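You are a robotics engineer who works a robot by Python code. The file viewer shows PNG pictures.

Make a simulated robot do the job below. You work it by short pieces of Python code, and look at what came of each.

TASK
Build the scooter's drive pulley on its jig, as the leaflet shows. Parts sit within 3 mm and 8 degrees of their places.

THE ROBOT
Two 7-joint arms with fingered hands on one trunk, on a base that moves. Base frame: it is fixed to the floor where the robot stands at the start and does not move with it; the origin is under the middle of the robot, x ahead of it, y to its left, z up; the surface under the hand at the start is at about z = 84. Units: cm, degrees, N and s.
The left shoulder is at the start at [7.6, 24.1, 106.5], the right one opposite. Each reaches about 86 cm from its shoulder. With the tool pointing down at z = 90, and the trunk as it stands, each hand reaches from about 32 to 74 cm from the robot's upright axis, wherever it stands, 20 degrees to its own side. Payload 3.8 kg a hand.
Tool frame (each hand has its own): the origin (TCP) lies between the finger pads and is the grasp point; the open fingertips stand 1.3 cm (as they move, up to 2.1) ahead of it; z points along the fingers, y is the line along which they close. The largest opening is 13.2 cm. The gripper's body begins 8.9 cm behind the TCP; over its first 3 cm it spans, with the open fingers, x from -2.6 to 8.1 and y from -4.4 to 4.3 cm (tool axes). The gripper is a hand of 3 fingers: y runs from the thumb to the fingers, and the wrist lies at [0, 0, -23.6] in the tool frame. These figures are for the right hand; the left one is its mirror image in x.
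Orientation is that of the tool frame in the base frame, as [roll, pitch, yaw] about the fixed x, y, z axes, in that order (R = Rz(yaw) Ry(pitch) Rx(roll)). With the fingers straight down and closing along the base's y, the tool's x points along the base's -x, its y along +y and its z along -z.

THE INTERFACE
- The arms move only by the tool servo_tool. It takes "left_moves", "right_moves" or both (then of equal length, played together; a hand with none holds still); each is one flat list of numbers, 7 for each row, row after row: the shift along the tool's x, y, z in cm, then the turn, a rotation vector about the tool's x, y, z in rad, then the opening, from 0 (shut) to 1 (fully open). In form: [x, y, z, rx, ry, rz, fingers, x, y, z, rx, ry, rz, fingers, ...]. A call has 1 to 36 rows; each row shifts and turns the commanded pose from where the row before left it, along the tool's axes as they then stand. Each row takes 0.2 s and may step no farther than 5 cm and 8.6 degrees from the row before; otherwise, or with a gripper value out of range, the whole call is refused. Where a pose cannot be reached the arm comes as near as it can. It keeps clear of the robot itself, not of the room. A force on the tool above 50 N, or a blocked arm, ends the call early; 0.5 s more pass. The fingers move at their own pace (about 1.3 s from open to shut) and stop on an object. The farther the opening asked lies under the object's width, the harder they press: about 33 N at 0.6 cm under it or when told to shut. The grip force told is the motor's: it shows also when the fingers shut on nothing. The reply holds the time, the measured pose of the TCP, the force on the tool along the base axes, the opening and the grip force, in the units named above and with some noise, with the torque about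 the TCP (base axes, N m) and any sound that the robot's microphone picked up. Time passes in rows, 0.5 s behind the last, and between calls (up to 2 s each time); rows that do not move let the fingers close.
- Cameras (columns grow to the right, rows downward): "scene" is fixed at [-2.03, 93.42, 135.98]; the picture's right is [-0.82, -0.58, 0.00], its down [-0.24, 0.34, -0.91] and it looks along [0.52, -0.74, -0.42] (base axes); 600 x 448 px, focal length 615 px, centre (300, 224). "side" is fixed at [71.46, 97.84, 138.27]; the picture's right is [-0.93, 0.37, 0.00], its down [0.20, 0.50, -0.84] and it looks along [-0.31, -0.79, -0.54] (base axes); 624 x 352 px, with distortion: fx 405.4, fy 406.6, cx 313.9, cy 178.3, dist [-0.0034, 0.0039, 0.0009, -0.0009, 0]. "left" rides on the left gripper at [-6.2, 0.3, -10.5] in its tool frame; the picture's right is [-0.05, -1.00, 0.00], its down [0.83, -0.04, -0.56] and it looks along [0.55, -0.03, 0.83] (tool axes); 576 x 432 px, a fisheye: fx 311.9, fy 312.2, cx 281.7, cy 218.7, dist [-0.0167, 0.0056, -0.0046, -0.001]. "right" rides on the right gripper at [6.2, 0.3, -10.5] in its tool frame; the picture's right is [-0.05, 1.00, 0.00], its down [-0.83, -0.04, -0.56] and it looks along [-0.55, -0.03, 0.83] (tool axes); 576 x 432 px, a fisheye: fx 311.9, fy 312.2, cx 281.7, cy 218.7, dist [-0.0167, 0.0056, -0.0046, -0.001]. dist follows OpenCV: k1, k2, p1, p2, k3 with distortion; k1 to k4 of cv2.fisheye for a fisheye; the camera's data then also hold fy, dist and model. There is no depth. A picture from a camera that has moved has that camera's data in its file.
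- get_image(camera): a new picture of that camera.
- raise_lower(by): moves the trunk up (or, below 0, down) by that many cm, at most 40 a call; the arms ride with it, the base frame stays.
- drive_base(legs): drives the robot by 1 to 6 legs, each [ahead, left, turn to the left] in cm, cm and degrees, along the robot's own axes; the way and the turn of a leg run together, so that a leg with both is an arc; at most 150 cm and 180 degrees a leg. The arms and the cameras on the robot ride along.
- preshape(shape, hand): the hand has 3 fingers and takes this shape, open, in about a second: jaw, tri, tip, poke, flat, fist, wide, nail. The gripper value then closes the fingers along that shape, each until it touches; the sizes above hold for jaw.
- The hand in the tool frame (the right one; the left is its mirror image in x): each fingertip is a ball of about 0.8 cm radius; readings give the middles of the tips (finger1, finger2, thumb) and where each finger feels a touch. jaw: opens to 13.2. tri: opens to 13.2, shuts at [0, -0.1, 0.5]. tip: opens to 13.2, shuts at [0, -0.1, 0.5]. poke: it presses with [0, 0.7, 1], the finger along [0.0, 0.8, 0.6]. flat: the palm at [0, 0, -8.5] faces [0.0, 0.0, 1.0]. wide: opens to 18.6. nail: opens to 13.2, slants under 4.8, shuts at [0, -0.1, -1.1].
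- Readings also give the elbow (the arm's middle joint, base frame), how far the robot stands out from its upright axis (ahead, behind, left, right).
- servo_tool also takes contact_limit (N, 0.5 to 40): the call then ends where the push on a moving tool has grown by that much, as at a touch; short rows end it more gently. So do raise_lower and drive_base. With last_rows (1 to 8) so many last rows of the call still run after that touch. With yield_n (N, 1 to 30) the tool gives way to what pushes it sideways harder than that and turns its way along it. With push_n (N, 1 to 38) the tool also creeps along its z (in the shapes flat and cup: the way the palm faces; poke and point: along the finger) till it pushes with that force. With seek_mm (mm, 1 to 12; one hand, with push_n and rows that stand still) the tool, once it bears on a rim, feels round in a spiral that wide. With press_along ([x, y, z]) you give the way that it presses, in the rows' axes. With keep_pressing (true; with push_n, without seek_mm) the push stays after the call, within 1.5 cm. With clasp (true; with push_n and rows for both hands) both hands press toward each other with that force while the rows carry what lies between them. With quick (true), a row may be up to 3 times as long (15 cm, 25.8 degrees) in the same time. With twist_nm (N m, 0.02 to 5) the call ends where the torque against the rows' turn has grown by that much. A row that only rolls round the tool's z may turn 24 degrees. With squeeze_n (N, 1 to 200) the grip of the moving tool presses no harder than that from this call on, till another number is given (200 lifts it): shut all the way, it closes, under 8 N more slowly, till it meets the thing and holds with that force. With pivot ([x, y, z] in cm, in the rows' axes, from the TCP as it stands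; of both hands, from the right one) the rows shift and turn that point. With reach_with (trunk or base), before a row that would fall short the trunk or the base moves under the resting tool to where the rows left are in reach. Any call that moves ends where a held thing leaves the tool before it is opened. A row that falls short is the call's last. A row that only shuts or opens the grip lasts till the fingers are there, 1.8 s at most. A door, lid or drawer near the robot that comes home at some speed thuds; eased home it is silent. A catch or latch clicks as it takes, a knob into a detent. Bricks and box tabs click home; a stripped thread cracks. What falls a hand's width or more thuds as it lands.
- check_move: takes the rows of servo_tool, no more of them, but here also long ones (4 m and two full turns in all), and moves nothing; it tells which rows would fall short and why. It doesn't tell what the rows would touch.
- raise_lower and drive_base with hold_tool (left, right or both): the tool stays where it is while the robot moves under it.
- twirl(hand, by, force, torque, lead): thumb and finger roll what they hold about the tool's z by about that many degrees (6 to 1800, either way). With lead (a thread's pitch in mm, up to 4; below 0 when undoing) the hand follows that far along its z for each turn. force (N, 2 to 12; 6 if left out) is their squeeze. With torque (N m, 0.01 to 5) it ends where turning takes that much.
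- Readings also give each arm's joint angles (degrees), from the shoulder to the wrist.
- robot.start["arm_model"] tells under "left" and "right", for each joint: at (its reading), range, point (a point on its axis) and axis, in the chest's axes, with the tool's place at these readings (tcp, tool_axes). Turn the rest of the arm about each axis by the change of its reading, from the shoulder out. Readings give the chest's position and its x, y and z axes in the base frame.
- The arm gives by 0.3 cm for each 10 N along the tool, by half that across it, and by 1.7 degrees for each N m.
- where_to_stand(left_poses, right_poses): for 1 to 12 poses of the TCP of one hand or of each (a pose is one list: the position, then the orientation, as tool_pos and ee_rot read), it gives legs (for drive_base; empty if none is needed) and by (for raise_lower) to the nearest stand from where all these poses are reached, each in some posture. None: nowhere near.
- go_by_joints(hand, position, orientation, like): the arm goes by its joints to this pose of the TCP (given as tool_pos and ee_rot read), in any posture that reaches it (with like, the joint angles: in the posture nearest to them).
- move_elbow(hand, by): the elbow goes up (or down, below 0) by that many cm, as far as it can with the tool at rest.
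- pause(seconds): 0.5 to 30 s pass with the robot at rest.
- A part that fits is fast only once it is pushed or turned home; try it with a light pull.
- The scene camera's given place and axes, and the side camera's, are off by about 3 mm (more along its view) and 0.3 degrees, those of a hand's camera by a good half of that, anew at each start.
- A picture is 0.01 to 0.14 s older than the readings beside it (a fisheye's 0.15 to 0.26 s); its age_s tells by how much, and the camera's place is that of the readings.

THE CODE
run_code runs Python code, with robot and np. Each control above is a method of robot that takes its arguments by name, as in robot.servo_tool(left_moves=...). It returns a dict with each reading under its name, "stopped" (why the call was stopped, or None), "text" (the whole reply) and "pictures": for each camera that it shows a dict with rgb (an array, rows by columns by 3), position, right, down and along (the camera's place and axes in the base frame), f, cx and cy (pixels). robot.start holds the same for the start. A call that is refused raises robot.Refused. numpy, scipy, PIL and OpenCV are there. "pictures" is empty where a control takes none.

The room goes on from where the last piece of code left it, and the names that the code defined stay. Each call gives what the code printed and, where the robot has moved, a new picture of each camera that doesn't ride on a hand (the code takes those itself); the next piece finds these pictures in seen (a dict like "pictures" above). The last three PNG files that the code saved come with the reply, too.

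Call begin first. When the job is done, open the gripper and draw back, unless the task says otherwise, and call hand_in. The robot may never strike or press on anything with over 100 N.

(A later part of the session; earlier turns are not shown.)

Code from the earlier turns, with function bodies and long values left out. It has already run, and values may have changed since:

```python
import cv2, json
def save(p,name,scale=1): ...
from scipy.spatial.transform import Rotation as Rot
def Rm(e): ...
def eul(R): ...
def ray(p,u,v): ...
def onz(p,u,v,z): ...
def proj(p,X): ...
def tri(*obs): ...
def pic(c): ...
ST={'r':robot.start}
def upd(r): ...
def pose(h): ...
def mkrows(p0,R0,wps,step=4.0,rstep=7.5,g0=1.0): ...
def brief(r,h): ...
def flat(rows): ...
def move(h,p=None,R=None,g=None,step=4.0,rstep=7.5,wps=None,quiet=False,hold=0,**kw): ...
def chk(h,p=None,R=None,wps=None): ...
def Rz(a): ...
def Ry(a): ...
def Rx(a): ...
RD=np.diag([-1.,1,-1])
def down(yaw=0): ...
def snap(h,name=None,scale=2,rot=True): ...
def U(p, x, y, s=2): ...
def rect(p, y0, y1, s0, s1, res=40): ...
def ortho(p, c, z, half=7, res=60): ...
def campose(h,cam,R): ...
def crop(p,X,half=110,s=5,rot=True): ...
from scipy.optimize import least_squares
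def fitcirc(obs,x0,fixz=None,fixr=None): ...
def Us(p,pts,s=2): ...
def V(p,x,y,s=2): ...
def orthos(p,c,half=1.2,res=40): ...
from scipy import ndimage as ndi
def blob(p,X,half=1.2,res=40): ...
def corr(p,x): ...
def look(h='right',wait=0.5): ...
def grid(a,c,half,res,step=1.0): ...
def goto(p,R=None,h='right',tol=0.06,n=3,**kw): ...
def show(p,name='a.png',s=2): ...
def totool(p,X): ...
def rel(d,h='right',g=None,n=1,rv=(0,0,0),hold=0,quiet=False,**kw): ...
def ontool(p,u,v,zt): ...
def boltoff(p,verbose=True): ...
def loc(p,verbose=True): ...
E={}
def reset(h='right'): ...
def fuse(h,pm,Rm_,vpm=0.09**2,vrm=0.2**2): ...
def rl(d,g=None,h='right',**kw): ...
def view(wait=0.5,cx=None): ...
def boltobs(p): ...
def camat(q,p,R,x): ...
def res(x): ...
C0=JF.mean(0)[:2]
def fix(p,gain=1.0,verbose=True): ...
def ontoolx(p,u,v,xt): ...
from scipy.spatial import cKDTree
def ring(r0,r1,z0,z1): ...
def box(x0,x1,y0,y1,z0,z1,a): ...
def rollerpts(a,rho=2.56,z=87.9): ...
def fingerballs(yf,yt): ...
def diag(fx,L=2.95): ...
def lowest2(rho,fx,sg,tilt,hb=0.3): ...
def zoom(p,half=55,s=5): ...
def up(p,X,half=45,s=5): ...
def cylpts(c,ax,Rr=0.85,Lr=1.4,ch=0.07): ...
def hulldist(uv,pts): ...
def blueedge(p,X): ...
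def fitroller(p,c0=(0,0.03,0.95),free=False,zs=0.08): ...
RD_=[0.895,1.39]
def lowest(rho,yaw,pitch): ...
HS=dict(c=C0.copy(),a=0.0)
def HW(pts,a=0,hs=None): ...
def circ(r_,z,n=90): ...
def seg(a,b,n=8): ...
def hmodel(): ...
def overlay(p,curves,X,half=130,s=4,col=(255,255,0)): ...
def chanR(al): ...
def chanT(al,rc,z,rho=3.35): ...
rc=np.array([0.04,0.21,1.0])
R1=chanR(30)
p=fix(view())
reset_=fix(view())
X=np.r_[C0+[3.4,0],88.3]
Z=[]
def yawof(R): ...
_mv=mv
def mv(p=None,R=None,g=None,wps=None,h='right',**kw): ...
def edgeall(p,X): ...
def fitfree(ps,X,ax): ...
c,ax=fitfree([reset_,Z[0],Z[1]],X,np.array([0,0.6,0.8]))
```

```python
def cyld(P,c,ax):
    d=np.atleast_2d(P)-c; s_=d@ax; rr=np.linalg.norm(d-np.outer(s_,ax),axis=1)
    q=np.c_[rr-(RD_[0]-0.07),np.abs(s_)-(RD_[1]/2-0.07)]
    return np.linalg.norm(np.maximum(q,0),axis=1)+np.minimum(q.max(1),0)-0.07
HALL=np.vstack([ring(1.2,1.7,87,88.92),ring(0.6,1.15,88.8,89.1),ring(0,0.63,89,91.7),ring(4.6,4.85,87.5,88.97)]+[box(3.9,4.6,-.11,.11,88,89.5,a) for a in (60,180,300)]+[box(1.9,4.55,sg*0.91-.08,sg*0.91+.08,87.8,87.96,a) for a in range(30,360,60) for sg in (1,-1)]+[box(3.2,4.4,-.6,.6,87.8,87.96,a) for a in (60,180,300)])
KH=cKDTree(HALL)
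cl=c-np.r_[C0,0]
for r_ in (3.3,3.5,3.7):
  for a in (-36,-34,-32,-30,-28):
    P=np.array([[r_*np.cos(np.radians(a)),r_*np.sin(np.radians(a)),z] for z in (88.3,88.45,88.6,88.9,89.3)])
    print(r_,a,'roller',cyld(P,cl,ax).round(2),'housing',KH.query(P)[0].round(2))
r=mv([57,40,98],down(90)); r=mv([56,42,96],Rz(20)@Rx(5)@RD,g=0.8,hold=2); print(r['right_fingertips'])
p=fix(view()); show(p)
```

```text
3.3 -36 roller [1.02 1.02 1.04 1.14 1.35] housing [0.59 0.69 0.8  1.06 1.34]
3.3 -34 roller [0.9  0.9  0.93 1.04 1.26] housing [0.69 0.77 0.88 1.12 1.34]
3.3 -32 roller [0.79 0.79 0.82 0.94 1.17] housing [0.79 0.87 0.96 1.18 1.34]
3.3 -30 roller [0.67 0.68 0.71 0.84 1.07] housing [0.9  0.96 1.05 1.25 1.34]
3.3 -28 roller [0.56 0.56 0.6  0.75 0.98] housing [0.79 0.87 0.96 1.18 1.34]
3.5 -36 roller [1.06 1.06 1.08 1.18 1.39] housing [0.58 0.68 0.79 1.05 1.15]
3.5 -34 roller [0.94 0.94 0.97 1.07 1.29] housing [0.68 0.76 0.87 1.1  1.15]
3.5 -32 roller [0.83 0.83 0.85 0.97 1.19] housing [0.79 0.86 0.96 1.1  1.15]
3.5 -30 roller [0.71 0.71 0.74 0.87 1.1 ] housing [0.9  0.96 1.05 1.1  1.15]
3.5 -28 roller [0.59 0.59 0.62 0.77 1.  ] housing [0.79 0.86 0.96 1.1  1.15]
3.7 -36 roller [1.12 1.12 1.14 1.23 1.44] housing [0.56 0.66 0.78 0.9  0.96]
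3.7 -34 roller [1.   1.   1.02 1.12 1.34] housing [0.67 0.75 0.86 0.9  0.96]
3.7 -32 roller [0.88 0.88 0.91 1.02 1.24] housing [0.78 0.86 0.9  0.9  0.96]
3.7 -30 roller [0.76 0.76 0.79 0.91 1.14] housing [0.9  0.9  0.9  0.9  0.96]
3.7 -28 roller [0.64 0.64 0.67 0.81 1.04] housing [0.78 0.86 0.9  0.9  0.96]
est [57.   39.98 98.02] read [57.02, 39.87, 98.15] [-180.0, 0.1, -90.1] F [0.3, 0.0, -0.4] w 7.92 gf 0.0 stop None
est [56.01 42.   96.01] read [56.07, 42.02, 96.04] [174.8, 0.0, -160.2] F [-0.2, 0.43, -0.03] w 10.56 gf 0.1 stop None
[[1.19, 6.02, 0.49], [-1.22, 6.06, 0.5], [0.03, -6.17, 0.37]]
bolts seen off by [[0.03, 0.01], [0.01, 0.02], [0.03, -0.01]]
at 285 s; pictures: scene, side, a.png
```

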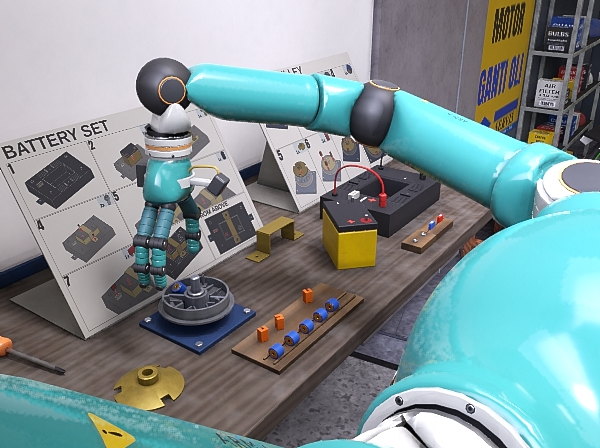

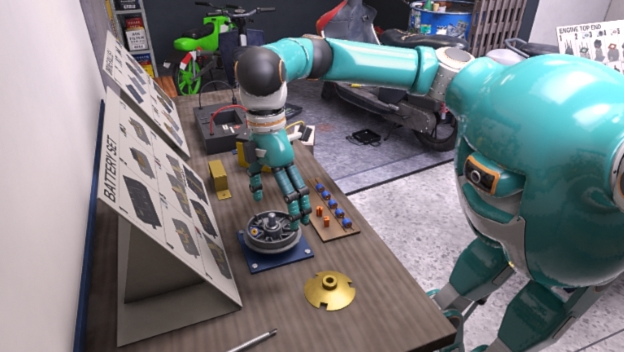

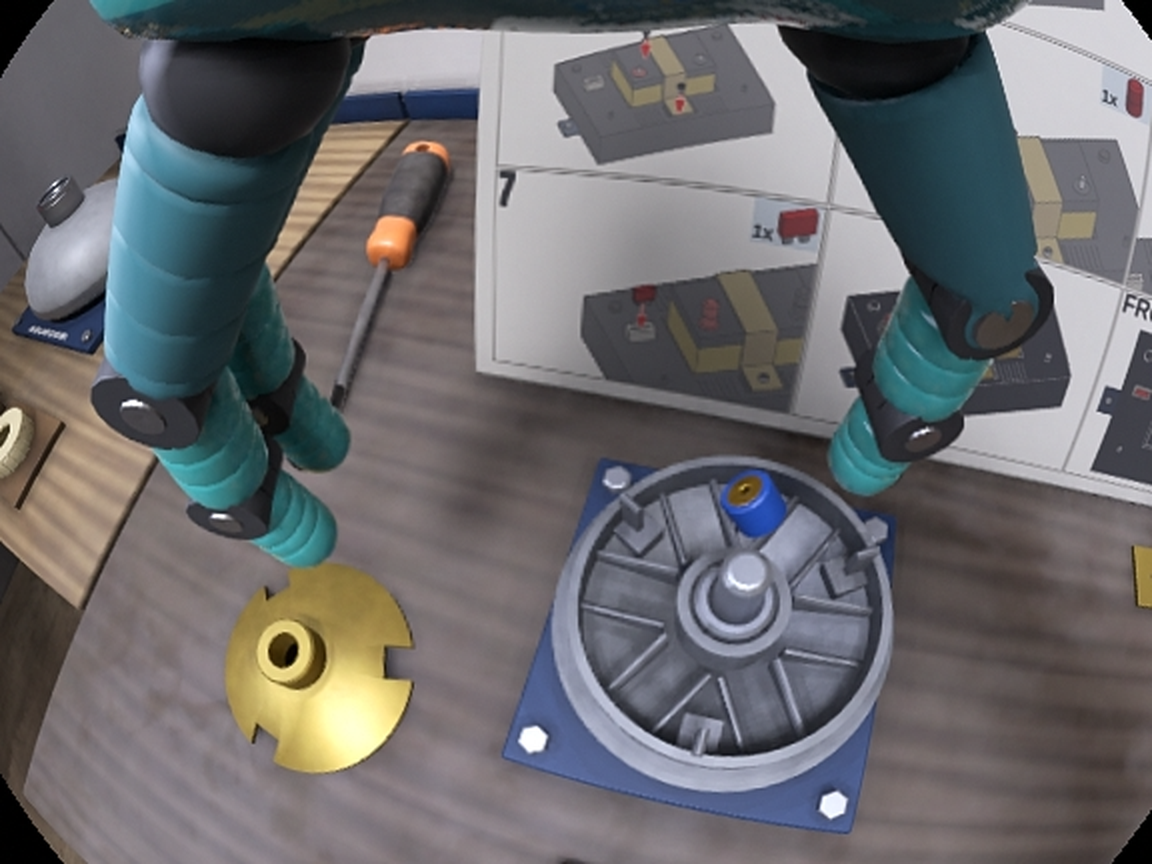

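```python
import time
def sim(c0,ax0,paths,T=1.2,mu=None,mup=None,dt=2.5e-4,Tend=0.35):
    N=len(paths); m=0.012; Rr,Lh=0.895,0.695; K=1500.; I=m*0.38
    f4=np.float32
    t=np.linspace(0,2*np.pi,28,endpoint=False)
    BP=np.vstack([np.c_[(Rr-.07)*np.cos(t+k*0.11),(Rr-.07)*np.sin(t+k*0.11),np.full(28,sg*(Lh-.07))] for k,sg in enumerate((1,-1))])
    WP=np.vstack([seg([1.95,sg*0.91,87.88],[4.5,sg*0.91,87.88],18)@Rz(a).T for a,sg in ((30,1),(30,-1),(-30,1),(-30,-1))]+[np.c_[r_*np.cos(u),r_*np.sin(u),np.full(len(u),88.86)] for r_,u in ((1.62,np.linspace(-.7,1.0,14)),(4.68,np.linspace(-.5,.9,26)))])
    x=np.tile(c0,(N,1)).astype(float); e1=np.cross(ax0,[1,0,0]); e1/=np.linalg.norm(e1)
    R=np.tile(np.stack([e1,np.cross(ax0,e1),ax0],1),(N,1,1)); v=np.zeros((N,3)); w=np.zeros((N,3)); th=np.zeros(N); thd=np.zeros(N)
    n=int(T/dt); paths=np.array(paths); ts=np.linspace(0,1,paths.shape[1])
    BL=np.stack([[np.interp(np.linspace(0,1,n+1),ts,p[:,k]) for k in range(3)] for p in paths]).transpose(2,0,1)
    def cr(a,b): return np.stack([a[:,1]*b[:,2]-a[:,2]*b[:,1],a[:,2]*b[:,0]-a[:,0]*b[:,2],a[:,0]*b[:,1]-a[:,1]*b[:,0]],1)
    for it in range(n+int(Tend/dt)):
        # all in the housing frame (its slow turn only shifts the ball)
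        b=BL[min(it,n)]; vb=(BL[min(it+1,n)]-b)/dt; co,si=np.cos(th),np.sin(th)
        rz=lambda a:np.c_[co*a[:,0]+si*a[:,1],-si*a[:,0]+co*a[:,1],a[:,2]]
        b=rz(b); vb=rz(vb)+np.c_[thd*b[:,1],-thd*b[:,0],0*thd]
        P=x[:,None]+BP@R.transpose(0,2,1); rr=np.hypot(P[...,0],P[...,1]); ex,ey=P[...,0]/rr,P[...,1]/rr; z=P[...,2]
        Ci=[];Cp=[];Cn=[];Cd=[]
        def add(d,nf):
            i,j=np.nonzero(d>0)
            if len(i): nn=nf(i,j); Ci.append(i);Cp.append(P[i,j]-0.07*nn);Cn.append(nn);Cd.append(d[i,j])
        add((87.35+0.33*(rr-3.68)-z)*0.95+0.07,lambda i,j:np.c_[-.313*ex[i,j],-.313*ey[i,j],np.full(len(i),.95)])
        add(np.where(z<88.86,1.77-rr,-1),lambda i,j:np.c_[ex[i,j],ey[i,j],0*i])
        add(np.where(z<88.86,rr-4.53,-1),lambda i,j:np.c_[-ex[i,j],-ey[i,j],0*i])
        an=np.arctan2(ey,ex); ac=(np.floor(an/(np.pi/3))+.5)*np.pi/3; tt=rr*np.sin(an-ac); q=np.abs(tt)-0.91; sg=np.sign(q)*np.sign(tt)
        add(np.where(z<87.88,0.15-np.abs(q),-1),lambda i,j:np.c_[-np.sin(ac[i,j])*sg[i,j],np.cos(ac[i,j])*sg[i,j],0*i])
        Q=np.concatenate([np.broadcast_to(WP,(N,)+WP.shape),b[:,None]],1); rad=np.r_[np.full(len(WP),.08),0.78]
        L_=(Q-x[:,None])@R; r2=np.hypot(L_[...,0],L_[...,1])+1e-9; a1=np.maximum(r2-(Rr-.07),0); a2=np.maximum(np.abs(L_[...,2])-(Lh-.07),0); dd=np.hypot(a1,a2)+1e-9
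        i,j=np.nonzero(rad+.07-dd>0); n0=sum(map(len,Ci))
        nl=-np.c_[L_[i,j,0]/r2[i,j]*a1[i,j],L_[i,j,1]/r2[i,j]*a1[i,j],np.sign(L_[i,j,2])*a2[i,j]]/dd[i,j,None]
        nn=np.einsum('kab,kb->ka',R[i],nl); Ci.append(i);Cp.append(Q[i,j]+nn*rad[j,None]);Cn.append(nn);Cd.append(rad[j]+.07-dd[i,j])
        isb=np.r_[np.zeros(n0,bool),j==len(WP)]
        i=np.concatenate(Ci);cp=np.vstack(Cp);cn=np.vstack(Cn);cd=np.concatenate(Cd)
        ar=cp-x[i]; vr=v[i]+cr(w[i],ar)-vb[i]*isb[:,None]; vn=(vr*cn).sum(1); vt=vr-vn[:,None]*cn
        cnt=np.maximum(np.bincount(i,minlength=N),1)[i]
        fn=np.maximum(K*cd-np.minimum(3.0,10/cnt)*vn,0); sp=np.linalg.norm(vt,axis=1)+1e-9
        ft=np.minimum(np.where(isb,mup[i],mu[i])*fn,np.where(isb,10,16/cnt)*sp)
        F=fn[:,None]*cn-(ft/sp)[:,None]*vt; Tq=cr(ar,F)
        Fs=np.stack([np.bincount(i,F[:,k],N) for k in range(3)],1); Ts=np.stack([np.bincount(i,Tq[:,k],N) for k in range(3)],1)
        tz=np.bincount(i,(cp[:,0]*F[:,1]-cp[:,1]*F[:,0])*isb,N)
        u=thd+tz/1.0*dt; thd=np.sign(u)*np.maximum(np.abs(u)-150/1.0*dt,0); th+=thd*dt
        v+=dt*(Fs/m+[0,0,-981]); w+=dt*Ts/I; x+=v*dt
        R=Rot.from_rotvec(w*dt).as_matrix()@R
    return x,R[:,:,2],np.degrees(th)
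def pol(r_,a,z): return [r_*np.cos(np.radians(a)),r_*np.sin(np.radians(a)),z]
def mkpath(wp,n=60):
    wp=np.array(wp,float); P=np.array([pol(*w) for w in wp]); s_=np.r_[0,np.cumsum(np.linalg.norm(np.diff(P,axis=0),axis=1))]
    return np.array([pol(*[np.interp(q,s_,wp[:,k]) for k in range(3)]) for q in np.linspace(0,s_[-1],n)])
ST8={'low':[(3.5,-33,88.4),(3.5,-26,88.6),(3.5,-18,88.8),(3.5,5,88.8),(3.5,5,90.5)],
'mid':[(3.5,-33,88.4),(3.5,-26,88.75),(3.5,-18,89.15),(3.5,6,89.15),(3.5,6,90.5)],
'arc':[(3.5,-33,88.4),(3.5,-27,88.8),(3.5,-20,89.3),(3.5,-10,89.6),(3.5,6,89.0),(3.5,6,90.5)],
'high':[(3.5,-33,89.7),(3.5,8,89.7),(3.5,8,90.5)],
'higher':[(3.5,-25,90.0),(3.5,15,90.0),(3.5,15,90.8)],
'inner':[(3.0,-34,88.5),(3.0,-24,88.8),(3.0,-15,89.1),(3.0,8,89.1),(3.0,8,90.5)],
'outer':[(3.75,-31,88.4),(3.75,-25,88.75),(3.75,-18,89.1),(3.75,6,89.1),(3.75,6,90.5)]}
def report(names,x,a,th):
    for nm,xi,ai,ti in zip(names,x,a,th):
        an=np.degrees(np.arctan2(xi[1],xi[0])); al=Rz(-an)@ai; al=al*np.sign(al[1])
        print(nm,'r %.2f a %.0f z %.2f'%(np.hypot(*xi[:2]),an,xi[2]),'axis(r,t,z)',al.round(2),'turn %.0f'%ti)
t0=time.time(); names=[];paths=[];mu=[];mup=[]
for k,wp in ST8.items():
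    for m_,mp in ((0.25,1.0),(0.5,1.0),(0.8,1.2)): names.append((k,m_));paths.append(mkpath(wp));mu.append(m_);mup.append(mp)
x_,a_,th_=sim(cl,ax,paths,mu=np.array(mu),mup=np.array(mup)); report(names,x_,a_,th_); print(time.time()-t0)
```

```text
('low', 0.25) r 2.69 a 32 z 88.20 axis(r,t,z) [ 0.03  0.67 -0.74] turn 0
('low', 0.5) r 3.26 a 29 z 88.32 axis(r,t,z) [ 0.25  0.57 -0.78] turn 2
('low', 0.8) r 3.37 a 29 z 88.34 axis(r,t,z) [ 0.25  0.52 -0.81] turn 2
('mid', 0.25) r 2.97 a 30 z 88.23 axis(r,t,z) [ 0.01  0.53 -0.85] turn 0
('mid', 0.5) r 3.26 a 29 z 88.31 axis(r,t,z) [ 0.2   0.54 -0.81] turn 0
('mid', 0.8) r 3.48 a 29 z 88.35 axis(r,t,z) [ 0.21  0.46 -0.86] turn 1
('arc', 0.25) r 2.79 a 32 z 88.20 axis(r,t,z) [ 0.02  0.64 -0.77] turn 0
('arc', 0.5) r 3.03 a 31 z 88.26 axis(r,t,z) [ 0.12  0.61 -0.78] turn 0
('arc', 0.8) r 3.36 a 29 z 88.34 axis(r,t,z) [ 0.3   0.55 -0.78] turn 2
('high', 0.25) r 3.59 a -0 z 88.42 axis(r,t,z) [0.09 0.41 0.91] turn 22
('high', 0.5) r 3.56 a 1 z 88.42 axis(r,t,z) [-0.01  0.53  0.85] turn 22
('high', 0.8) r 3.56 a 1 z 88.42 axis(r,t,z) [-0.01  0.53  0.85] turn 22
('higher', 0.25) r 3.32 a -2 z 88.38 axis(r,t,z) [0.27 0.51 0.82] turn 23
('higher', 0.5) r 3.41 a -0 z 88.42 axis(r,t,z) [0.14 0.72 0.68] turn 23
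('higher', 0.8) r 3.48 a 0 z 88.44 axis(r,t,z) [0.08 0.77 0.64] turn 23
('inner', 0.25) r 2.76 a 32 z 88.20 axis(r,t,z) [ 0.02  0.65 -0.76] turn 8
('inner', 0.5) r 3.24 a 30 z 88.34 axis(r,t,z) [ 0.28  0.65 -0.71] turn 21
('inner', 0.8) r 3.45 a 29 z 88.35 axis(r,t,z) [ 0.26  0.5  -0.83] turn 20
('outer', 0.25) r 2.83 a 31 z 88.21 axis(r,t,z) [ 0.01  0.61 -0.8 ] turn 0
('outer', 0.5) r 3.26 a 29 z 88.31 axis(r,t,z) [ 0.19  0.53 -0.82] turn 1
('outer', 0.8) r 3.37 a 29 z 88.32 axis(r,t,z) [ 0.16  0.48 -0.87] turn 1
9.683722019195557
at 285 s; pictures: none, as the robot has not moved
```

```python
def zmin(r_,a,m=0.8):
    for z in np.arange(88.2,90,0.02):
        if KH.query(pol(r_,a,z))[0]>=m: return z
def hug(r0,r1,aend,lift=0.02,astart=-32):
    A=np.arange(astart,aend+0.1,2.); Rs=np.interp(A,[astart,-10,aend],[r0,r0,r1])
    wp=[(r_,a,max(zmin(r_,a)+lift,88.35)) for r_,a in zip(Rs,A)]
    return wp+[(r1,aend-2,90.5)]
names=[];paths=[];mu=[];mup=[]
for r0,r1 in ((3.5,3.5),(3.75,3.75),(3.5,3.0),(3.6,2.7)):
  for aend in (6,12,18):
    wp=hug(r0,r1,aend)
    for m_,mp in ((0.25,1.0),(0.5,1.0),(0.8,1.2)): names.append((r0,r1,aend,m_));paths.append(mkpath(wp));mu.append(m_);mup.append(mp)
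t0=time.time();x_,a_,th_=sim(cl,ax,paths,T=1.6,mu=np.array(mu),mup=np.array(mup)); report(names,x_,a_,th_); print(time.time()-t0)
```

```text
(3.5, 3.5, 6, 0.25) r 2.65 a 32 z 88.20 axis(r,t,z) [ 0.03  0.68 -0.74] turn 1
(3.5, 3.5, 6, 0.5) r 3.37 a 29 z 88.34 axis(r,t,z) [ 0.26  0.53 -0.81] turn 0
(3.5, 3.5, 6, 0.8) r 3.37 a 29 z 88.34 axis(r,t,z) [ 0.27  0.53 -0.8 ] turn 1
(3.5, 3.5, 12, 0.25) r 2.62 a 33 z 88.20 axis(r,t,z) [ 0.03  0.68 -0.73] turn 2
(3.5, 3.5, 12, 0.5) r 3.18 a 30 z 88.32 axis(r,t,z) [ 0.27  0.68 -0.68] turn 1
(3.5, 3.5, 12, 0.8) r 3.25 a 30 z 88.35 axis(r,t,z) [ 0.3   0.68 -0.67] turn 1
(3.5, 3.5, 18, 0.25) r 2.67 a 81 z 87.97 axis(r,t,z) [-0.16  0.99 -0.05] turn 2
(3.5, 3.5, 18, 0.5) r 3.01 a 33 z 88.29 axis(r,t,z) [ 0.15  0.77 -0.62] turn 1
(3.5, 3.5, 18, 0.8) r 3.11 a 32 z 88.32 axis(r,t,z) [ 0.2   0.77 -0.61] turn 3
(3.75, 3.75, 6, 0.25) r 2.79 a 32 z 88.20 axis(r,t,z) [ 0.02  0.63 -0.77] turn 0
(3.75, 3.75, 6, 0.5) r 3.10 a 30 z 88.28 axis(r,t,z) [ 0.15  0.6  -0.78] turn 0
(3.75, 3.75, 6, 0.8) r 2.85 a 32 z 88.23 axis(r,t,z) [ 0.07  0.7  -0.71] turn 0
(3.75, 3.75, 12, 0.25) r 2.65 a 33 z 88.20 axis(r,t,z) [ 0.03  0.68 -0.73] turn 0
(3.75, 3.75, 12, 0.5) r 2.48 a 28 z 87.91 axis(r,t,z) [ 0.  1. -0.] turn 0
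(3.75, 3.75, 12, 0.8) r 2.48 a 28 z 87.91 axis(r,t,z) [ 0.  1. -0.] turn 0
(3.75, 3.75, 18, 0.25) r 2.67 a 81 z 87.97 axis(r,t,z) [-0.16  0.99 -0.05] turn 0
(3.75, 3.75, 18, 0.5) r 2.65 a 81 z 87.97 axis(r,t,z) [-0.19  0.98 -0.06] turn 0
(3.75, 3.75, 18, 0.8) r 2.48 a 28 z 87.91 axis(r,t,z) [-0.  1.  0.] turn 5
(3.5, 3.0, 6, 0.25) r 2.80 a 32 z 88.20 axis(r,t,z) [ 0.02  0.63 -0.78] turn 1
(3.5, 3.0, 6, 0.5) r 3.26 a 30 z 88.33 axis(r,t,z) [ 0.29  0.6  -0.75] turn 0
(3.5, 3.0, 6, 0.8) r 3.29 a 30 z 88.37 axis(r,t,z) [ 0.33  0.73 -0.6 ] turn 2
(3.5, 3.0, 12, 0.25) r 2.75 a 32 z 88.20 axis(r,t,z) [ 0.02  0.65 -0.76] turn 1
(3.5, 3.0, 12, 0.5) r 3.19 a 31 z 88.33 axis(r,t,z) [ 0.28  0.7  -0.65] turn 1
(3.5, 3.0, 12, 0.8) r 3.20 a 33 z 88.34 axis(r,t,z) [ 0.18  0.86 -0.48] turn 4
(3.5, 3.0, 18, 0.25) r 3.37 a 58 z 88.40 axis(r,t,z) [0.24 0.62 0.74] turn 2
(3.5, 3.0, 18, 0.5) r 2.96 a 33 z 88.27 axis(r,t,z) [ 0.12  0.77 -0.63] turn 1
(3.5, 3.0, 18, 0.8) r 2.52 a 33 z 88.09 axis(r,t,z) [ 0.02  0.92 -0.38] turn 7
(3.6, 2.7, 6, 0.25) r 2.58 a 32 z 88.20 axis(r,t,z) [ 0.03  0.66 -0.75] turn 0
(3.6, 2.7, 6, 0.5) r 3.17 a 30 z 88.32 axis(r,t,z) [ 0.25  0.67 -0.7 ] turn 0
(3.6, 2.7, 6, 0.8) r 3.29 a 30 z 88.37 axis(r,t,z) [ 0.37  0.71 -0.6 ] turn 2
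(3.6, 2.7, 12, 0.25) r 2.69 a 32 z 88.20 axis(r,t,z) [ 0.02  0.66 -0.75] turn 1
(3.6, 2.7, 12, 0.5) r 3.10 a 32 z 88.31 axis(r,t,z) [ 0.2   0.75 -0.63] turn 0
(3.6, 2.7, 12, 0.8) r 3.16 a 33 z 88.33 axis(r,t,z) [ 0.17  0.82 -0.54] turn 4
(3.6, 2.7, 18, 0.25) r 2.62 a 33 z 88.20 axis(r,t,z) [ 0.03  0.69 -0.73] turn 1
(3.6, 2.7, 18, 0.5) r 3.14 a 32 z 88.33 axis(r,t,z) [ 0.2   0.79 -0.58] turn 1
(3.6, 2.7, 18, 0.8) r 2.48 a 28 z 87.91 axis(r,t,z) [ 0.  1. -0.] turn 7
12.69690990447998
at 285 s; pictures: none, as the robot has not moved
```

```python
TH=np.array([0,-6.17,0.4])
def thumbpose(r_,a,z):
    R=Rz(a+HS['a']+12)@Ry(-10)@Rx(5)@RD
    return HW(pol(r_,a,z))[0]-R@TH,R
t,R=thumbpose(3.68,-31,93); r=mv(t,R,step=2)
t,R=thumbpose(3.68,-31,90.2); r=mv(t,R,step=1)
p=fix(view())
t,R=thumbpose(3.68,-31,88.45); r=mv(t,R,step=0.25,contact_limit=2)
p=fix(view()); print(r['right_fingertips'],r.get('right_touch'))
ball=lambda p,c,r_=0.8:c+r_*np.array([[np.cos(t)*1,np.sin(t),0] for t in np.linspace(0,6.28,40)])@np.stack([np.cross(ray(p,*proj(p,c)[0])[1],[0,0,1.])/np.linalg.norm(np.cross(ray(p,*proj(p,c)[0])[1],[0,0,1.])),np.cross(ray(p,*proj(p,c)[0])[1],np.cross(ray(p,*proj(p,c)[0])[1],[0,0,1.]))/np.linalg.norm(np.cross(ray(p,*proj(p,c)[0])[1],[0,0,1.])),[0,0,0]])
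save(overlay(p,hmodel()+[ball(p,p['tcp']+p['R']@TH)],np.r_[C0+[2,0],88]),'a.png')
```

```text
est [61.11 42.17 93.92] read [61.1, 42.18, 93.93] [174.9, 9.7, 161.0] F [-0.3, -0.2, -0.1] w 10.56 gf 0.0 stop None
est [61.1  42.15 91.12] read [61.04, 42.04, 91.13] [175.0, 9.8, 161.1] F [0.1, -0.1, -0.6] w 10.56 gf 0.1 stop None
bolts seen off by [[0.09, -0.02], [0.04, -0.0]]
est [61.12 42.18 89.39] read [61.21, 42.28, 89.48] [175.0, 9.9, 161.2] F [-0.1, 1.0, 1.4] w 10.56 gf 0.1 stop None
bolts seen off by [[-0.01, -0.02]]
[[1.19, 6.02, 0.49], [-1.22, 6.06, 0.5], [0.03, -6.17, 0.37]] [None, None, [0.38, -6.47, 0.79]]
at 291 s; pictures: scene, side, a.png
```

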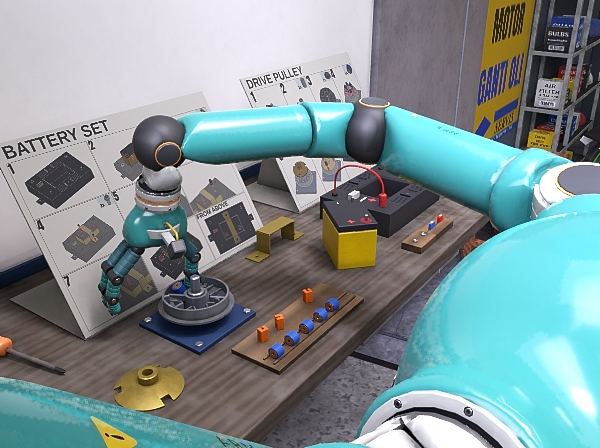

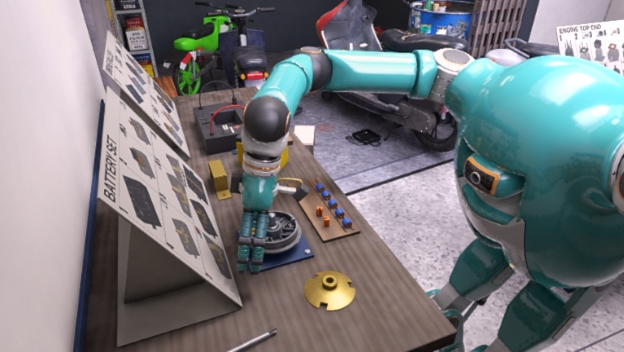

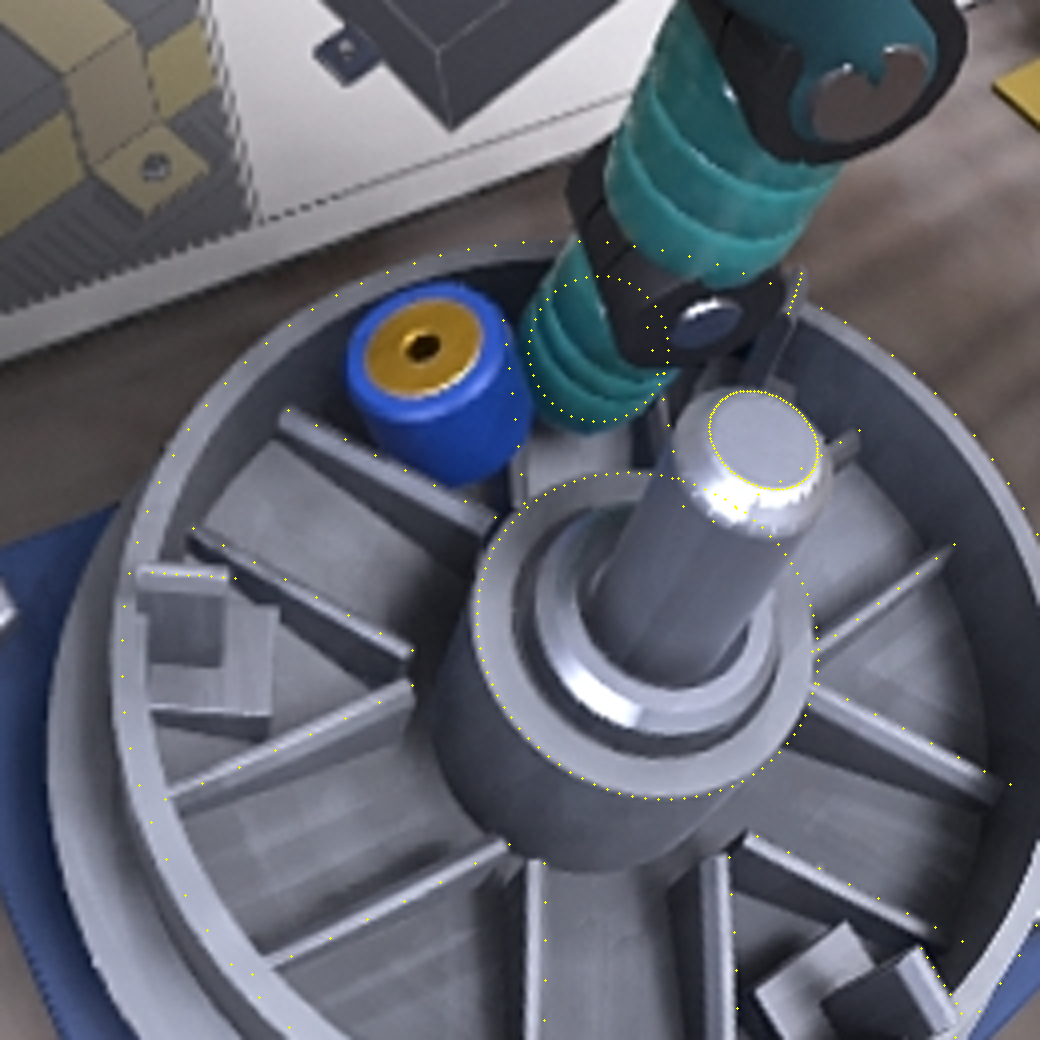

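```python
def thumbgo(wp,step=0.15,**kw):
    wps=[(*thumbpose(*w),None) for w in wp]
    return mv(wps=wps,step=step,rstep=1.5,**kw)
Xc=np.r_[C0+[3.2,0.8],88.2]
ims=[]
for wp in ([(3.68,-28,88.55),(3.68,-25,88.75),(3.68,-21,88.87)],[(3.7,-16,88.88),(3.7,-12,88.86)],[(3.7,-7,88.75),(3.7,-3,88.6)]):
    r=thumbgo(wp,contact_limit=2.5); p=view(); ims.append(crop(p,Xc,80,3)); print(r.get('right_touch'))
    if r['stopped']: break
save(np.hstack(ims),'a.png')
```

```text
est [60.36 42.97 89.8 ] read [60.45, 42.98, 89.82] [175.1, 10.1, 171.0] F [0.5, -0.5, 1.4] w 10.55 gf 0.1 stop None
[None, None, [0.04, -5.49, 0.77]]
est [59.58 43.55 89.78] read [59.6, 43.41, 89.79] [175.1, 10.1, -180.0] F [0.2, -0.4, -0.4] w 10.55 gf 0.2 stop None
[None, None, [-0.05, -5.36, 0.84]]
est [58.71 44.07 89.52] read [58.78, 44.17, 89.48] [175.1, 9.8, -171.3] F [-0.6, -0.2, 0.3] w 10.54 gf 0.1 stop None
[None, None, [0.0, -5.56, 0.74]]
at 298 s; pictures: scene, side, a.png
```

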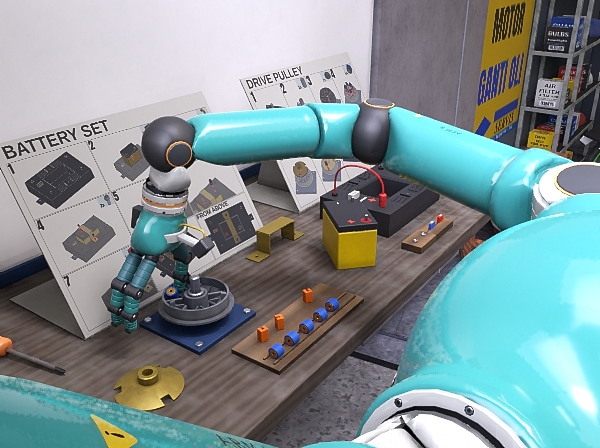

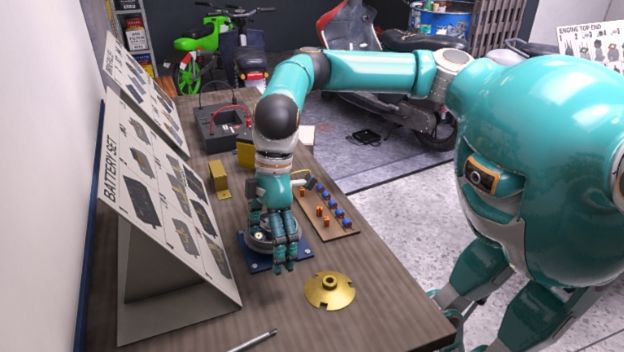

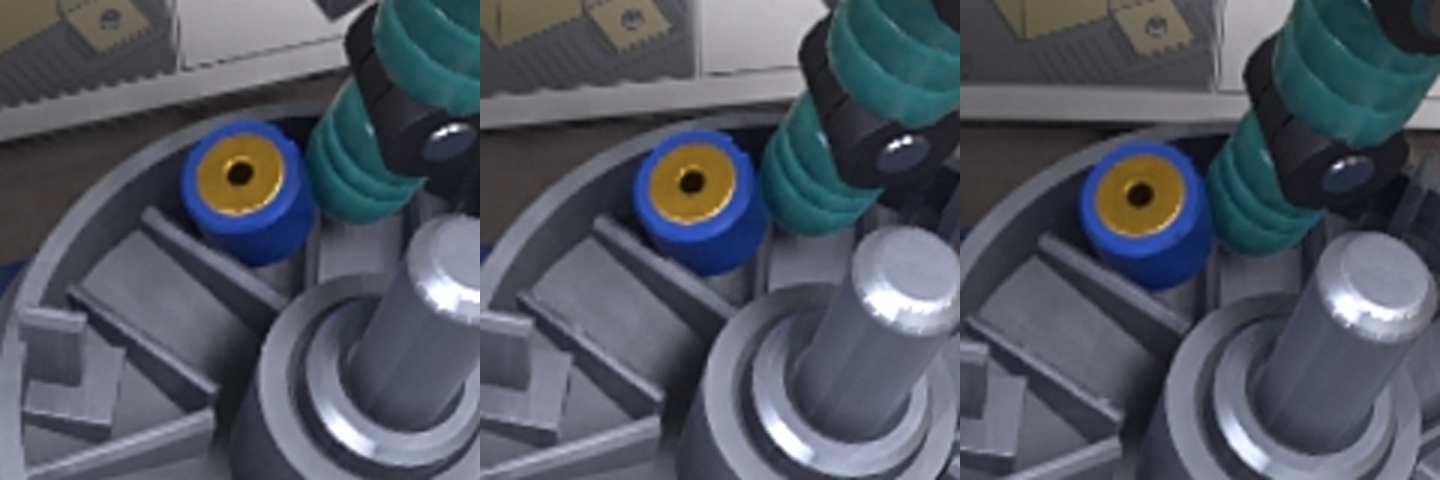

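```python
r=thumbgo([(3.7,-4.5,88.8),(3.7,-6,91.5)],step=0.5)
def samp(p,P):
    g=cv2.GaussianBlur(p['rgb'].astype(np.float32)[...,0],(0,0),0.5); uv=proj(p,P)
    return ndi.map_coordinates(g,[uv[:,1],uv[:,0]],order=1,mode='nearest')
def fitang(ps,a0=None,rng=8,verbose=True):
    a0=HS['a'] if a0 is None else a0
    base=[np.vstack([seg([2.3,sg*0.91+o,87.96],[4.3,sg*0.91+o,87.96],14)@Rz(a).T for a in range(30,360,60) for sg in (1,-1)]) for o in (0,0.17,-0.17)]
    gs=[cv2.GaussianBlur(p['rgb'].astype(np.float32)[...,0],(0,0),0.5) for p in ps]
    def score(a,dx=0,dy=0):
        s_=0
        for p,g in zip(ps,gs):
            v=[]
            for b in base:
                uv=proj(p,b@Rz(a).T+np.r_[C0+[dx,dy],0]); v.append(ndi.map_coordinates(g,[uv[:,1],uv[:,0]],order=1,mode='nearest'))
            s_+=np.clip(np.minimum(v[0]-v[1],v[0]-v[2]),0,40).mean()
        return s_/len(ps)
    A=np.arange(a0-rng,a0+rng,0.5); sc=[score(a) for a in A]; a=A[np.argmax(sc)]
    from scipy.optimize import minimize
    o=minimize(lambda x:-score(*x),[a,0,0],method='Nelder-Mead',options=dict(initial_simplex=np.array([a,0,0])+np.array([[0,0,0],[.5,0,0],[0,.04,0],[0,0,.04]]),xatol=0.005,fatol=0.01))
    if verbose: print('housing angle %.1f offset'%o.x[0],o.x[1:].round(2),'score %.1f'%-o.fun,'median %.1f'%np.median(sc))
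    return o.x
def survey(al,yaws=(0,60,-60)):
    X=np.r_[C0+2*np.array([np.cos(np.radians(al)),np.sin(np.radians(al))]),95]; Z=[]
    for y in yaws:
        r=mv(X,down(al+y),quiet=True); Z.append(fix(view(),verbose=False))
    return Z
Z=survey(25)
x=fitang(Z,25,25); HS['a']=x[0]
c,ax=fitfree(Z,HW(cl)[0],Rz(HS['a'])@np.array([0.1,0.4,0.9])); cl=Rz(-HS['a'])@(c-np.r_[C0,0]); axl=Rz(-HS['a'])@ax; print(cl.round(2),axl.round(2))
save(np.hstack([overlay(q,hmodel()+[cylpts(c,ax,*RD_)],c,60,4) for q in Z]),'a.png')
```

```text
est [59.01 43.91 92.41] read [59.08, 43.93, 92.32] [175.0, 9.8, -174.0] F [0.1, 0.1, 1.4] w 10.54 gf 0.1 stop None
housing angle 24.9 offset [0.01 0.05] score 23.0 median 1.2
[ 3.78  0.16 88.43] [0.02 0.46 0.89]
at 309 s; pictures: scene, side, a.png
```

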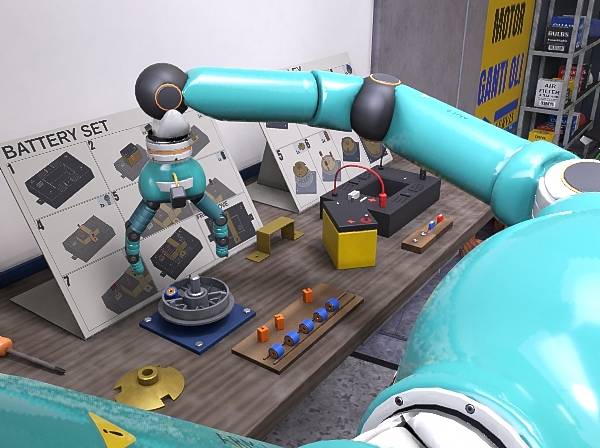

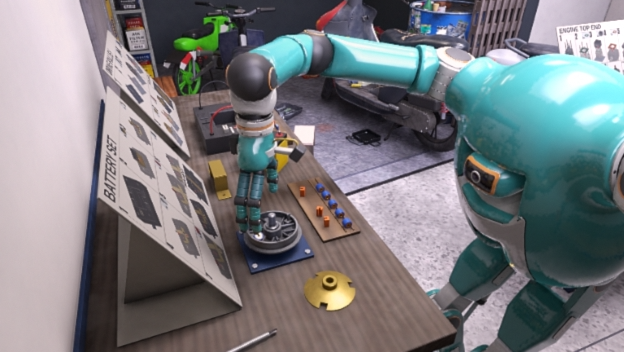

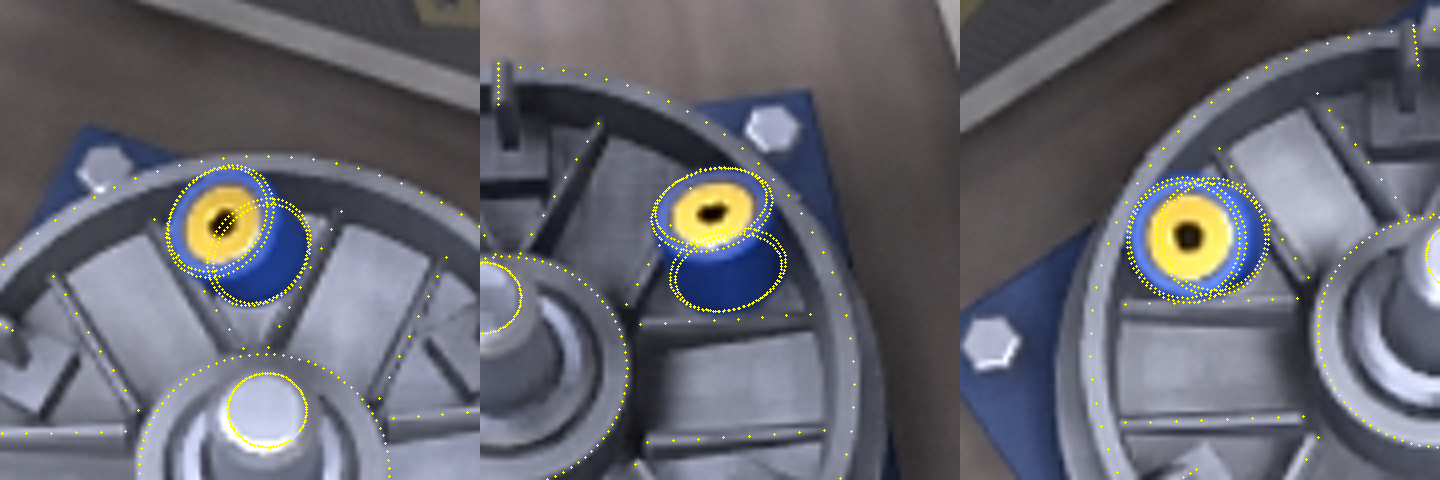

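```python
import inspect
SRC='''
def sim(c0,ax0,paths,T=1.2,mu=None,mup=None,hf=None,dt=2.5e-4,Tend=0.35,RI=4.65):
    N=len(paths); m=0.012; Rr,Lh=0.895,0.695; K=1500.; I=m*0.38
    t=np.linspace(0,2*np.pi,28,endpoint=False)
    BP=np.vstack([np.c_[(Rr-.07)*np.cos(t+k*0.11),(Rr-.07)*np.sin(t+k*0.11),np.full(28,sg*(Lh-.07))] for k,sg in enumerate((1,-1))])
    WP=np.vstack([seg([1.95,sg*0.91,87.88],[4.5,sg*0.91,87.88],18)@Rz(a).T for a,sg in ((30,1),(30,-1),(-30,1),(-30,-1))]+[np.c_[r_*np.cos(u),r_*np.sin(u),np.full(len(u),88.86)] for r_,u in ((1.62,np.linspace(-.9,1.0,16)),(RI+.08,np.linspace(-.8,.9,30)))])
    x=np.broadcast_to(c0,(N,3)).astype(float).copy(); A0=np.broadcast_to(ax0,(N,3)); A0=A0/np.linalg.norm(A0,axis=1)[:,None]; e1=np.cross(A0,[1,0,0]); e1/=np.linalg.norm(e1,axis=1)[:,None]
    R=np.stack([e1,np.cross(A0,e1),A0],2); v=np.zeros((N,3)); w=np.zeros((N,3)); th=np.zeros(N); thd=np.zeros(N); fmax=np.zeros(N)
    n=int(T/dt); paths=np.array(paths); ts=np.linspace(0,1,paths.shape[1])
    BL=np.stack([[np.interp(np.linspace(0,1,n+1),ts,p[:,k]) for k in range(3)] for p in paths]).transpose(2,0,1)
    def cr(a,b): return np.stack([a[:,1]*b[:,2]-a[:,2]*b[:,1],a[:,2]*b[:,0]-a[:,0]*b[:,2],a[:,0]*b[:,1]-a[:,1]*b[:,0]],1)
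    for it in range(n+int(Tend/dt)):
        b=BL[min(it,n)]; vb=(BL[min(it+1,n)]-b)/dt; co,si=np.cos(th),np.sin(th)
        rz=lambda a:np.c_[co*a[:,0]+si*a[:,1],-si*a[:,0]+co*a[:,1],a[:,2]]
        b=rz(b); vb=rz(vb)+np.c_[thd*b[:,1],-thd*b[:,0],0*thd]
        P=x[:,None]+BP@R.transpose(0,2,1); rr=np.hypot(P[...,0],P[...,1]); ex,ey=P[...,0]/rr,P[...,1]/rr; z=P[...,2]
        Ci=[];Cp=[];Cn=[];Cd=[]
        def add(d,nf):
            i,j=np.nonzero(d>0)
            if len(i): nn=nf(i,j); Ci.append(i);Cp.append(P[i,j]-0.07*nn);Cn.append(nn);Cd.append(d[i,j])
        add((87.35+0.33*(rr-3.68)-z)*0.95+0.07,lambda i,j:np.c_[-.313*ex[i,j],-.313*ey[i,j],np.full(len(i),.95)])
        add(np.where(z<88.86,1.77-rr,-1),lambda i,j:np.c_[ex[i,j],ey[i,j],0*i])
        add(np.where(z<88.86,rr-RI+.07,-1),lambda i,j:np.c_[-ex[i,j],-ey[i,j],0*i])
        an=np.arctan2(ey,ex); ac=(np.floor(an/(np.pi/3))+.5)*np.pi/3; tt=rr*np.sin(an-ac); q=np.abs(tt)-0.91; sg=np.sign(q)*np.sign(tt)
        add(np.where(z<87.88,0.15-np.abs(q),-1),lambda i,j:np.c_[-np.sin(ac[i,j])*sg[i,j],np.cos(ac[i,j])*sg[i,j],0*i])
        Q=np.concatenate([np.broadcast_to(WP,(N,)+WP.shape),b[:,None]],1); rad=np.r_[np.full(len(WP),.08),0.78]
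        L_=(Q-x[:,None])@R; r2=np.hypot(L_[...,0],L_[...,1])+1e-9; a1=np.maximum(r2-(Rr-.07),0); a2=np.maximum(np.abs(L_[...,2])-(Lh-.07),0); dd=np.hypot(a1,a2)+1e-9
        i,j=np.nonzero(rad+.07-dd>0); n0=sum(map(len,Ci))
        nl=-np.c_[L_[i,j,0]/r2[i,j]*a1[i,j],L_[i,j,1]/r2[i,j]*a1[i,j],np.sign(L_[i,j,2])*a2[i,j]]/dd[i,j,None]
        nn=np.einsum('kab,kb->ka',R[i],nl); Ci.append(i);Cp.append(Q[i,j]+nn*rad[j,None]);Cn.append(nn);Cd.append(rad[j]+.07-dd[i,j])
        isb=np.r_[np.zeros(n0,bool),j==len(WP)]
        i=np.concatenate(Ci);cp=np.vstack(Cp);cn=np.vstack(Cn);cd=np.concatenate(Cd)
        ar=cp-x[i]; vr=v[i]+cr(w[i],ar)-vb[i]*isb[:,None]; vn=(vr*cn).sum(1); vt=vr-vn[:,None]*cn
        cnt=np.maximum(np.bincount(i,minlength=N),1)[i]
        fn=np.maximum(np.where(isb,500,K)*cd-np.minimum(3.0,10/cnt)*vn,0); sp=np.linalg.norm(vt,axis=1)+1e-9
        ft=np.minimum(np.where(isb,mup[i],mu[i])*fn,np.where(isb,10,16/cnt)*sp)
        F=fn[:,None]*cn-(ft/sp)[:,None]*vt; Tq=cr(ar,F)
        Fs=np.stack([np.bincount(i,F[:,k],N) for k in range(3)],1); Ts=np.stack([np.bincount(i,Tq[:,k],N) for k in range(3)],1)
        tz=np.bincount(i,(cp[:,0]*F[:,1]-cp[:,1]*F[:,0])*isb,N); fz=np.maximum(-np.bincount(i,F[:,2]*isb,N),0); fmax=np.maximum(fmax,fz)
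        u=thd+tz/0.3*dt; thd=np.sign(u)*np.maximum(np.abs(u)-hf*(1+fz/260)/0.3*dt,0); th+=thd*dt
        v+=dt*(Fs/m+[0,0,-981]); w+=dt*Ts/I; x+=v*dt
        R=Rot.from_rotvec(w*dt).as_matrix()@R
    sim.fmax=fmax/100
    return x,R[:,:,2],np.degrees(th)
'''
exec(SRC)
wp=[(3.68,-31,88.45),(3.68,-28,88.55),(3.68,-25,88.75),(3.68,-21,88.87),(3.7,-16,88.88),(3.7,-12,88.86),(3.7,-7,88.75),(3.7,-3,88.6),(3.7,-4.5,88.8),(3.7,-6,90)]
names=[(m_,mp,h_) for m_ in (0.2,0.4,0.7) for mp in (0.7,1.2) for h_ in (15,30,60,120)]
A=np.array(names)
x_,a_,th_=sim(np.array([3.58,-0.03,88.41]),np.array([0.146,0.555,0.819]),[mkpath(wp)]*len(A),T=1.5,mu=A[:,0],mup=A[:,1],hf=A[:,2]); report(names,x_,a_,th_)
```

```text
(0.2, 0.7, 15) r 3.46 a -1 z 88.39 axis(r,t,z) [0.19 0.36 0.91] turn 26
(0.2, 0.7, 30) r 3.50 a -1 z 88.39 axis(r,t,z) [0.18 0.33 0.93] turn 24
(0.2, 0.7, 60) r 3.63 a 1 z 88.41 axis(r,t,z) [-0.    0.41  0.91] turn 21
(0.2, 0.7, 120) r 2.88 a 31 z 88.22 axis(r,t,z) [ 0.01  0.57 -0.82] turn 3
(0.2, 1.2, 15) r 3.38 a -2 z 88.38 axis(r,t,z) [0.23 0.42 0.88] turn 26
(0.2, 1.2, 30) r 3.48 a -1 z 88.39 axis(r,t,z) [0.19 0.34 0.92] turn 24
(0.2, 1.2, 60) r 3.34 a -2 z 88.38 axis(r,t,z) [0.25 0.47 0.84] turn 20
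(0.2, 1.2, 120) r 2.78 a 32 z 88.20 axis(r,t,z) [ 0.02  0.64 -0.77] turn 1
(0.4, 0.7, 15) r 3.50 a -0 z 88.40 axis(r,t,z) [0.14 0.39 0.91] turn 26
(0.4, 0.7, 30) r 3.49 a -1 z 88.39 axis(r,t,z) [0.18 0.34 0.92] turn 24
(0.4, 0.7, 60) r 3.63 a 1 z 88.41 axis(r,t,z) [0.03 0.38 0.92] turn 22
(0.4, 0.7, 120) r 3.60 a 29 z 88.36 axis(r,t,z) [ 0.15  0.4  -0.9 ] turn 2
(0.4, 1.2, 15) r 3.44 a -1 z 88.39 axis(r,t,z) [0.19 0.39 0.9 ] turn 26
(0.4, 1.2, 30) r 3.49 a -1 z 88.39 axis(r,t,z) [0.18 0.34 0.92] turn 24
(0.4, 1.2, 60) r 3.63 a 1 z 88.41 axis(r,t,z) [-0.01  0.42  0.91] turn 22
(0.4, 1.2, 120) r 3.47 a 29 z 88.34 axis(r,t,z) [ 0.14  0.43 -0.89] turn 1
(0.7, 0.7, 15) r 3.50 a -1 z 88.40 axis(r,t,z) [0.14 0.4  0.91] turn 26
(0.7, 0.7, 30) r 3.50 a -1 z 88.40 axis(r,t,z) [0.16 0.35 0.92] turn 24
(0.7, 0.7, 60) r 3.64 a 1 z 88.41 axis(r,t,z) [0.03 0.38 0.93] turn 22
(0.7, 0.7, 120) r 3.48 a 29 z 88.34 axis(r,t,z) [ 0.18  0.45 -0.88] turn 5
(0.7, 1.2, 15) r 3.44 a -1 z 88.39 axis(r,t,z) [0.19 0.39 0.9 ] turn 26
(0.7, 1.2, 30) r 3.50 a -1 z 88.40 axis(r,t,z) [0.16 0.36 0.92] turn 24
(0.7, 1.2, 60) r 3.63 a 1 z 88.41 axis(r,t,z) [0.01 0.4  0.92] turn 22
(0.7, 1.2, 120) r 3.59 a 29 z 88.36 axis(r,t,z) [ 0.17  0.41 -0.9 ] turn 3
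at 309 s; pictures: none, as the robot has not moved
```

```python
rng=np.random.default_rng(0)
def cls(x,a):
    an=np.degrees(np.arctan2(x[:,1],x[:,0])); al=np.array([Rz(-q)@w for q,w in zip(an,a)]); inch=np.abs((an%60)-30)<9; rr=np.hypot(x[:,0],x[:,1])
    return np.where(rr>4.5,-2,np.where(inch&(np.abs(al[:,1])>0.985)&(x[:,2]<88.3),2,np.where(inch&(x[:,2]<88.45),1,np.where(np.abs(an)>42,-1,0))))
def wpA(q): # r0,r1,a0,z0,a1,z1,a2,z2
    r0,r1,a0,z0,a1,z1,a2,z2=q
    return [(r0,a0,90.4),(r0,a0,z0),((r0+r1)/2,a1,z1),(r1,a2,z2),(r1,a2,90.5)]
Qs=[]
for i in range(160):
    a0=rng.uniform(-30,25); a1=a0+rng.uniform(0,20); a2=min(a1+rng.uniform(0,25),42)
    Qs.append([rng.uniform(3.1,3.8),rng.uniform(3.1,3.8),a0,rng.uniform(88.8,90.1),a1,rng.uniform(88.8,90.1),a2,rng.uniform(88.8,89.9)])
t0=time.time(); N=len(Qs)
x_,a_,th_=sim(np.array([3.74,0.16,88.45]),axl,[mkpath(wpA(q)) for q in Qs],T=1.2,mu=np.full(N,0.45),mup=np.full(N,1.0),hf=np.full(N,50.),RI=4.76)
k=cls(x_,a_); print(time.time()-t0,np.unique(k,return_counts=True))
ii=np.nonzero(k>0)[0]; report([(k[i],np.round(Qs[i],2).tolist(),'F%.1f'%sim.fmax[i]) for i in ii],x_[ii],a_[ii],th_[ii])
```

```text
29.516178131103516 (array([0]), array([160]))
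at 309 s; pictures: none, as the robot has not moved
```

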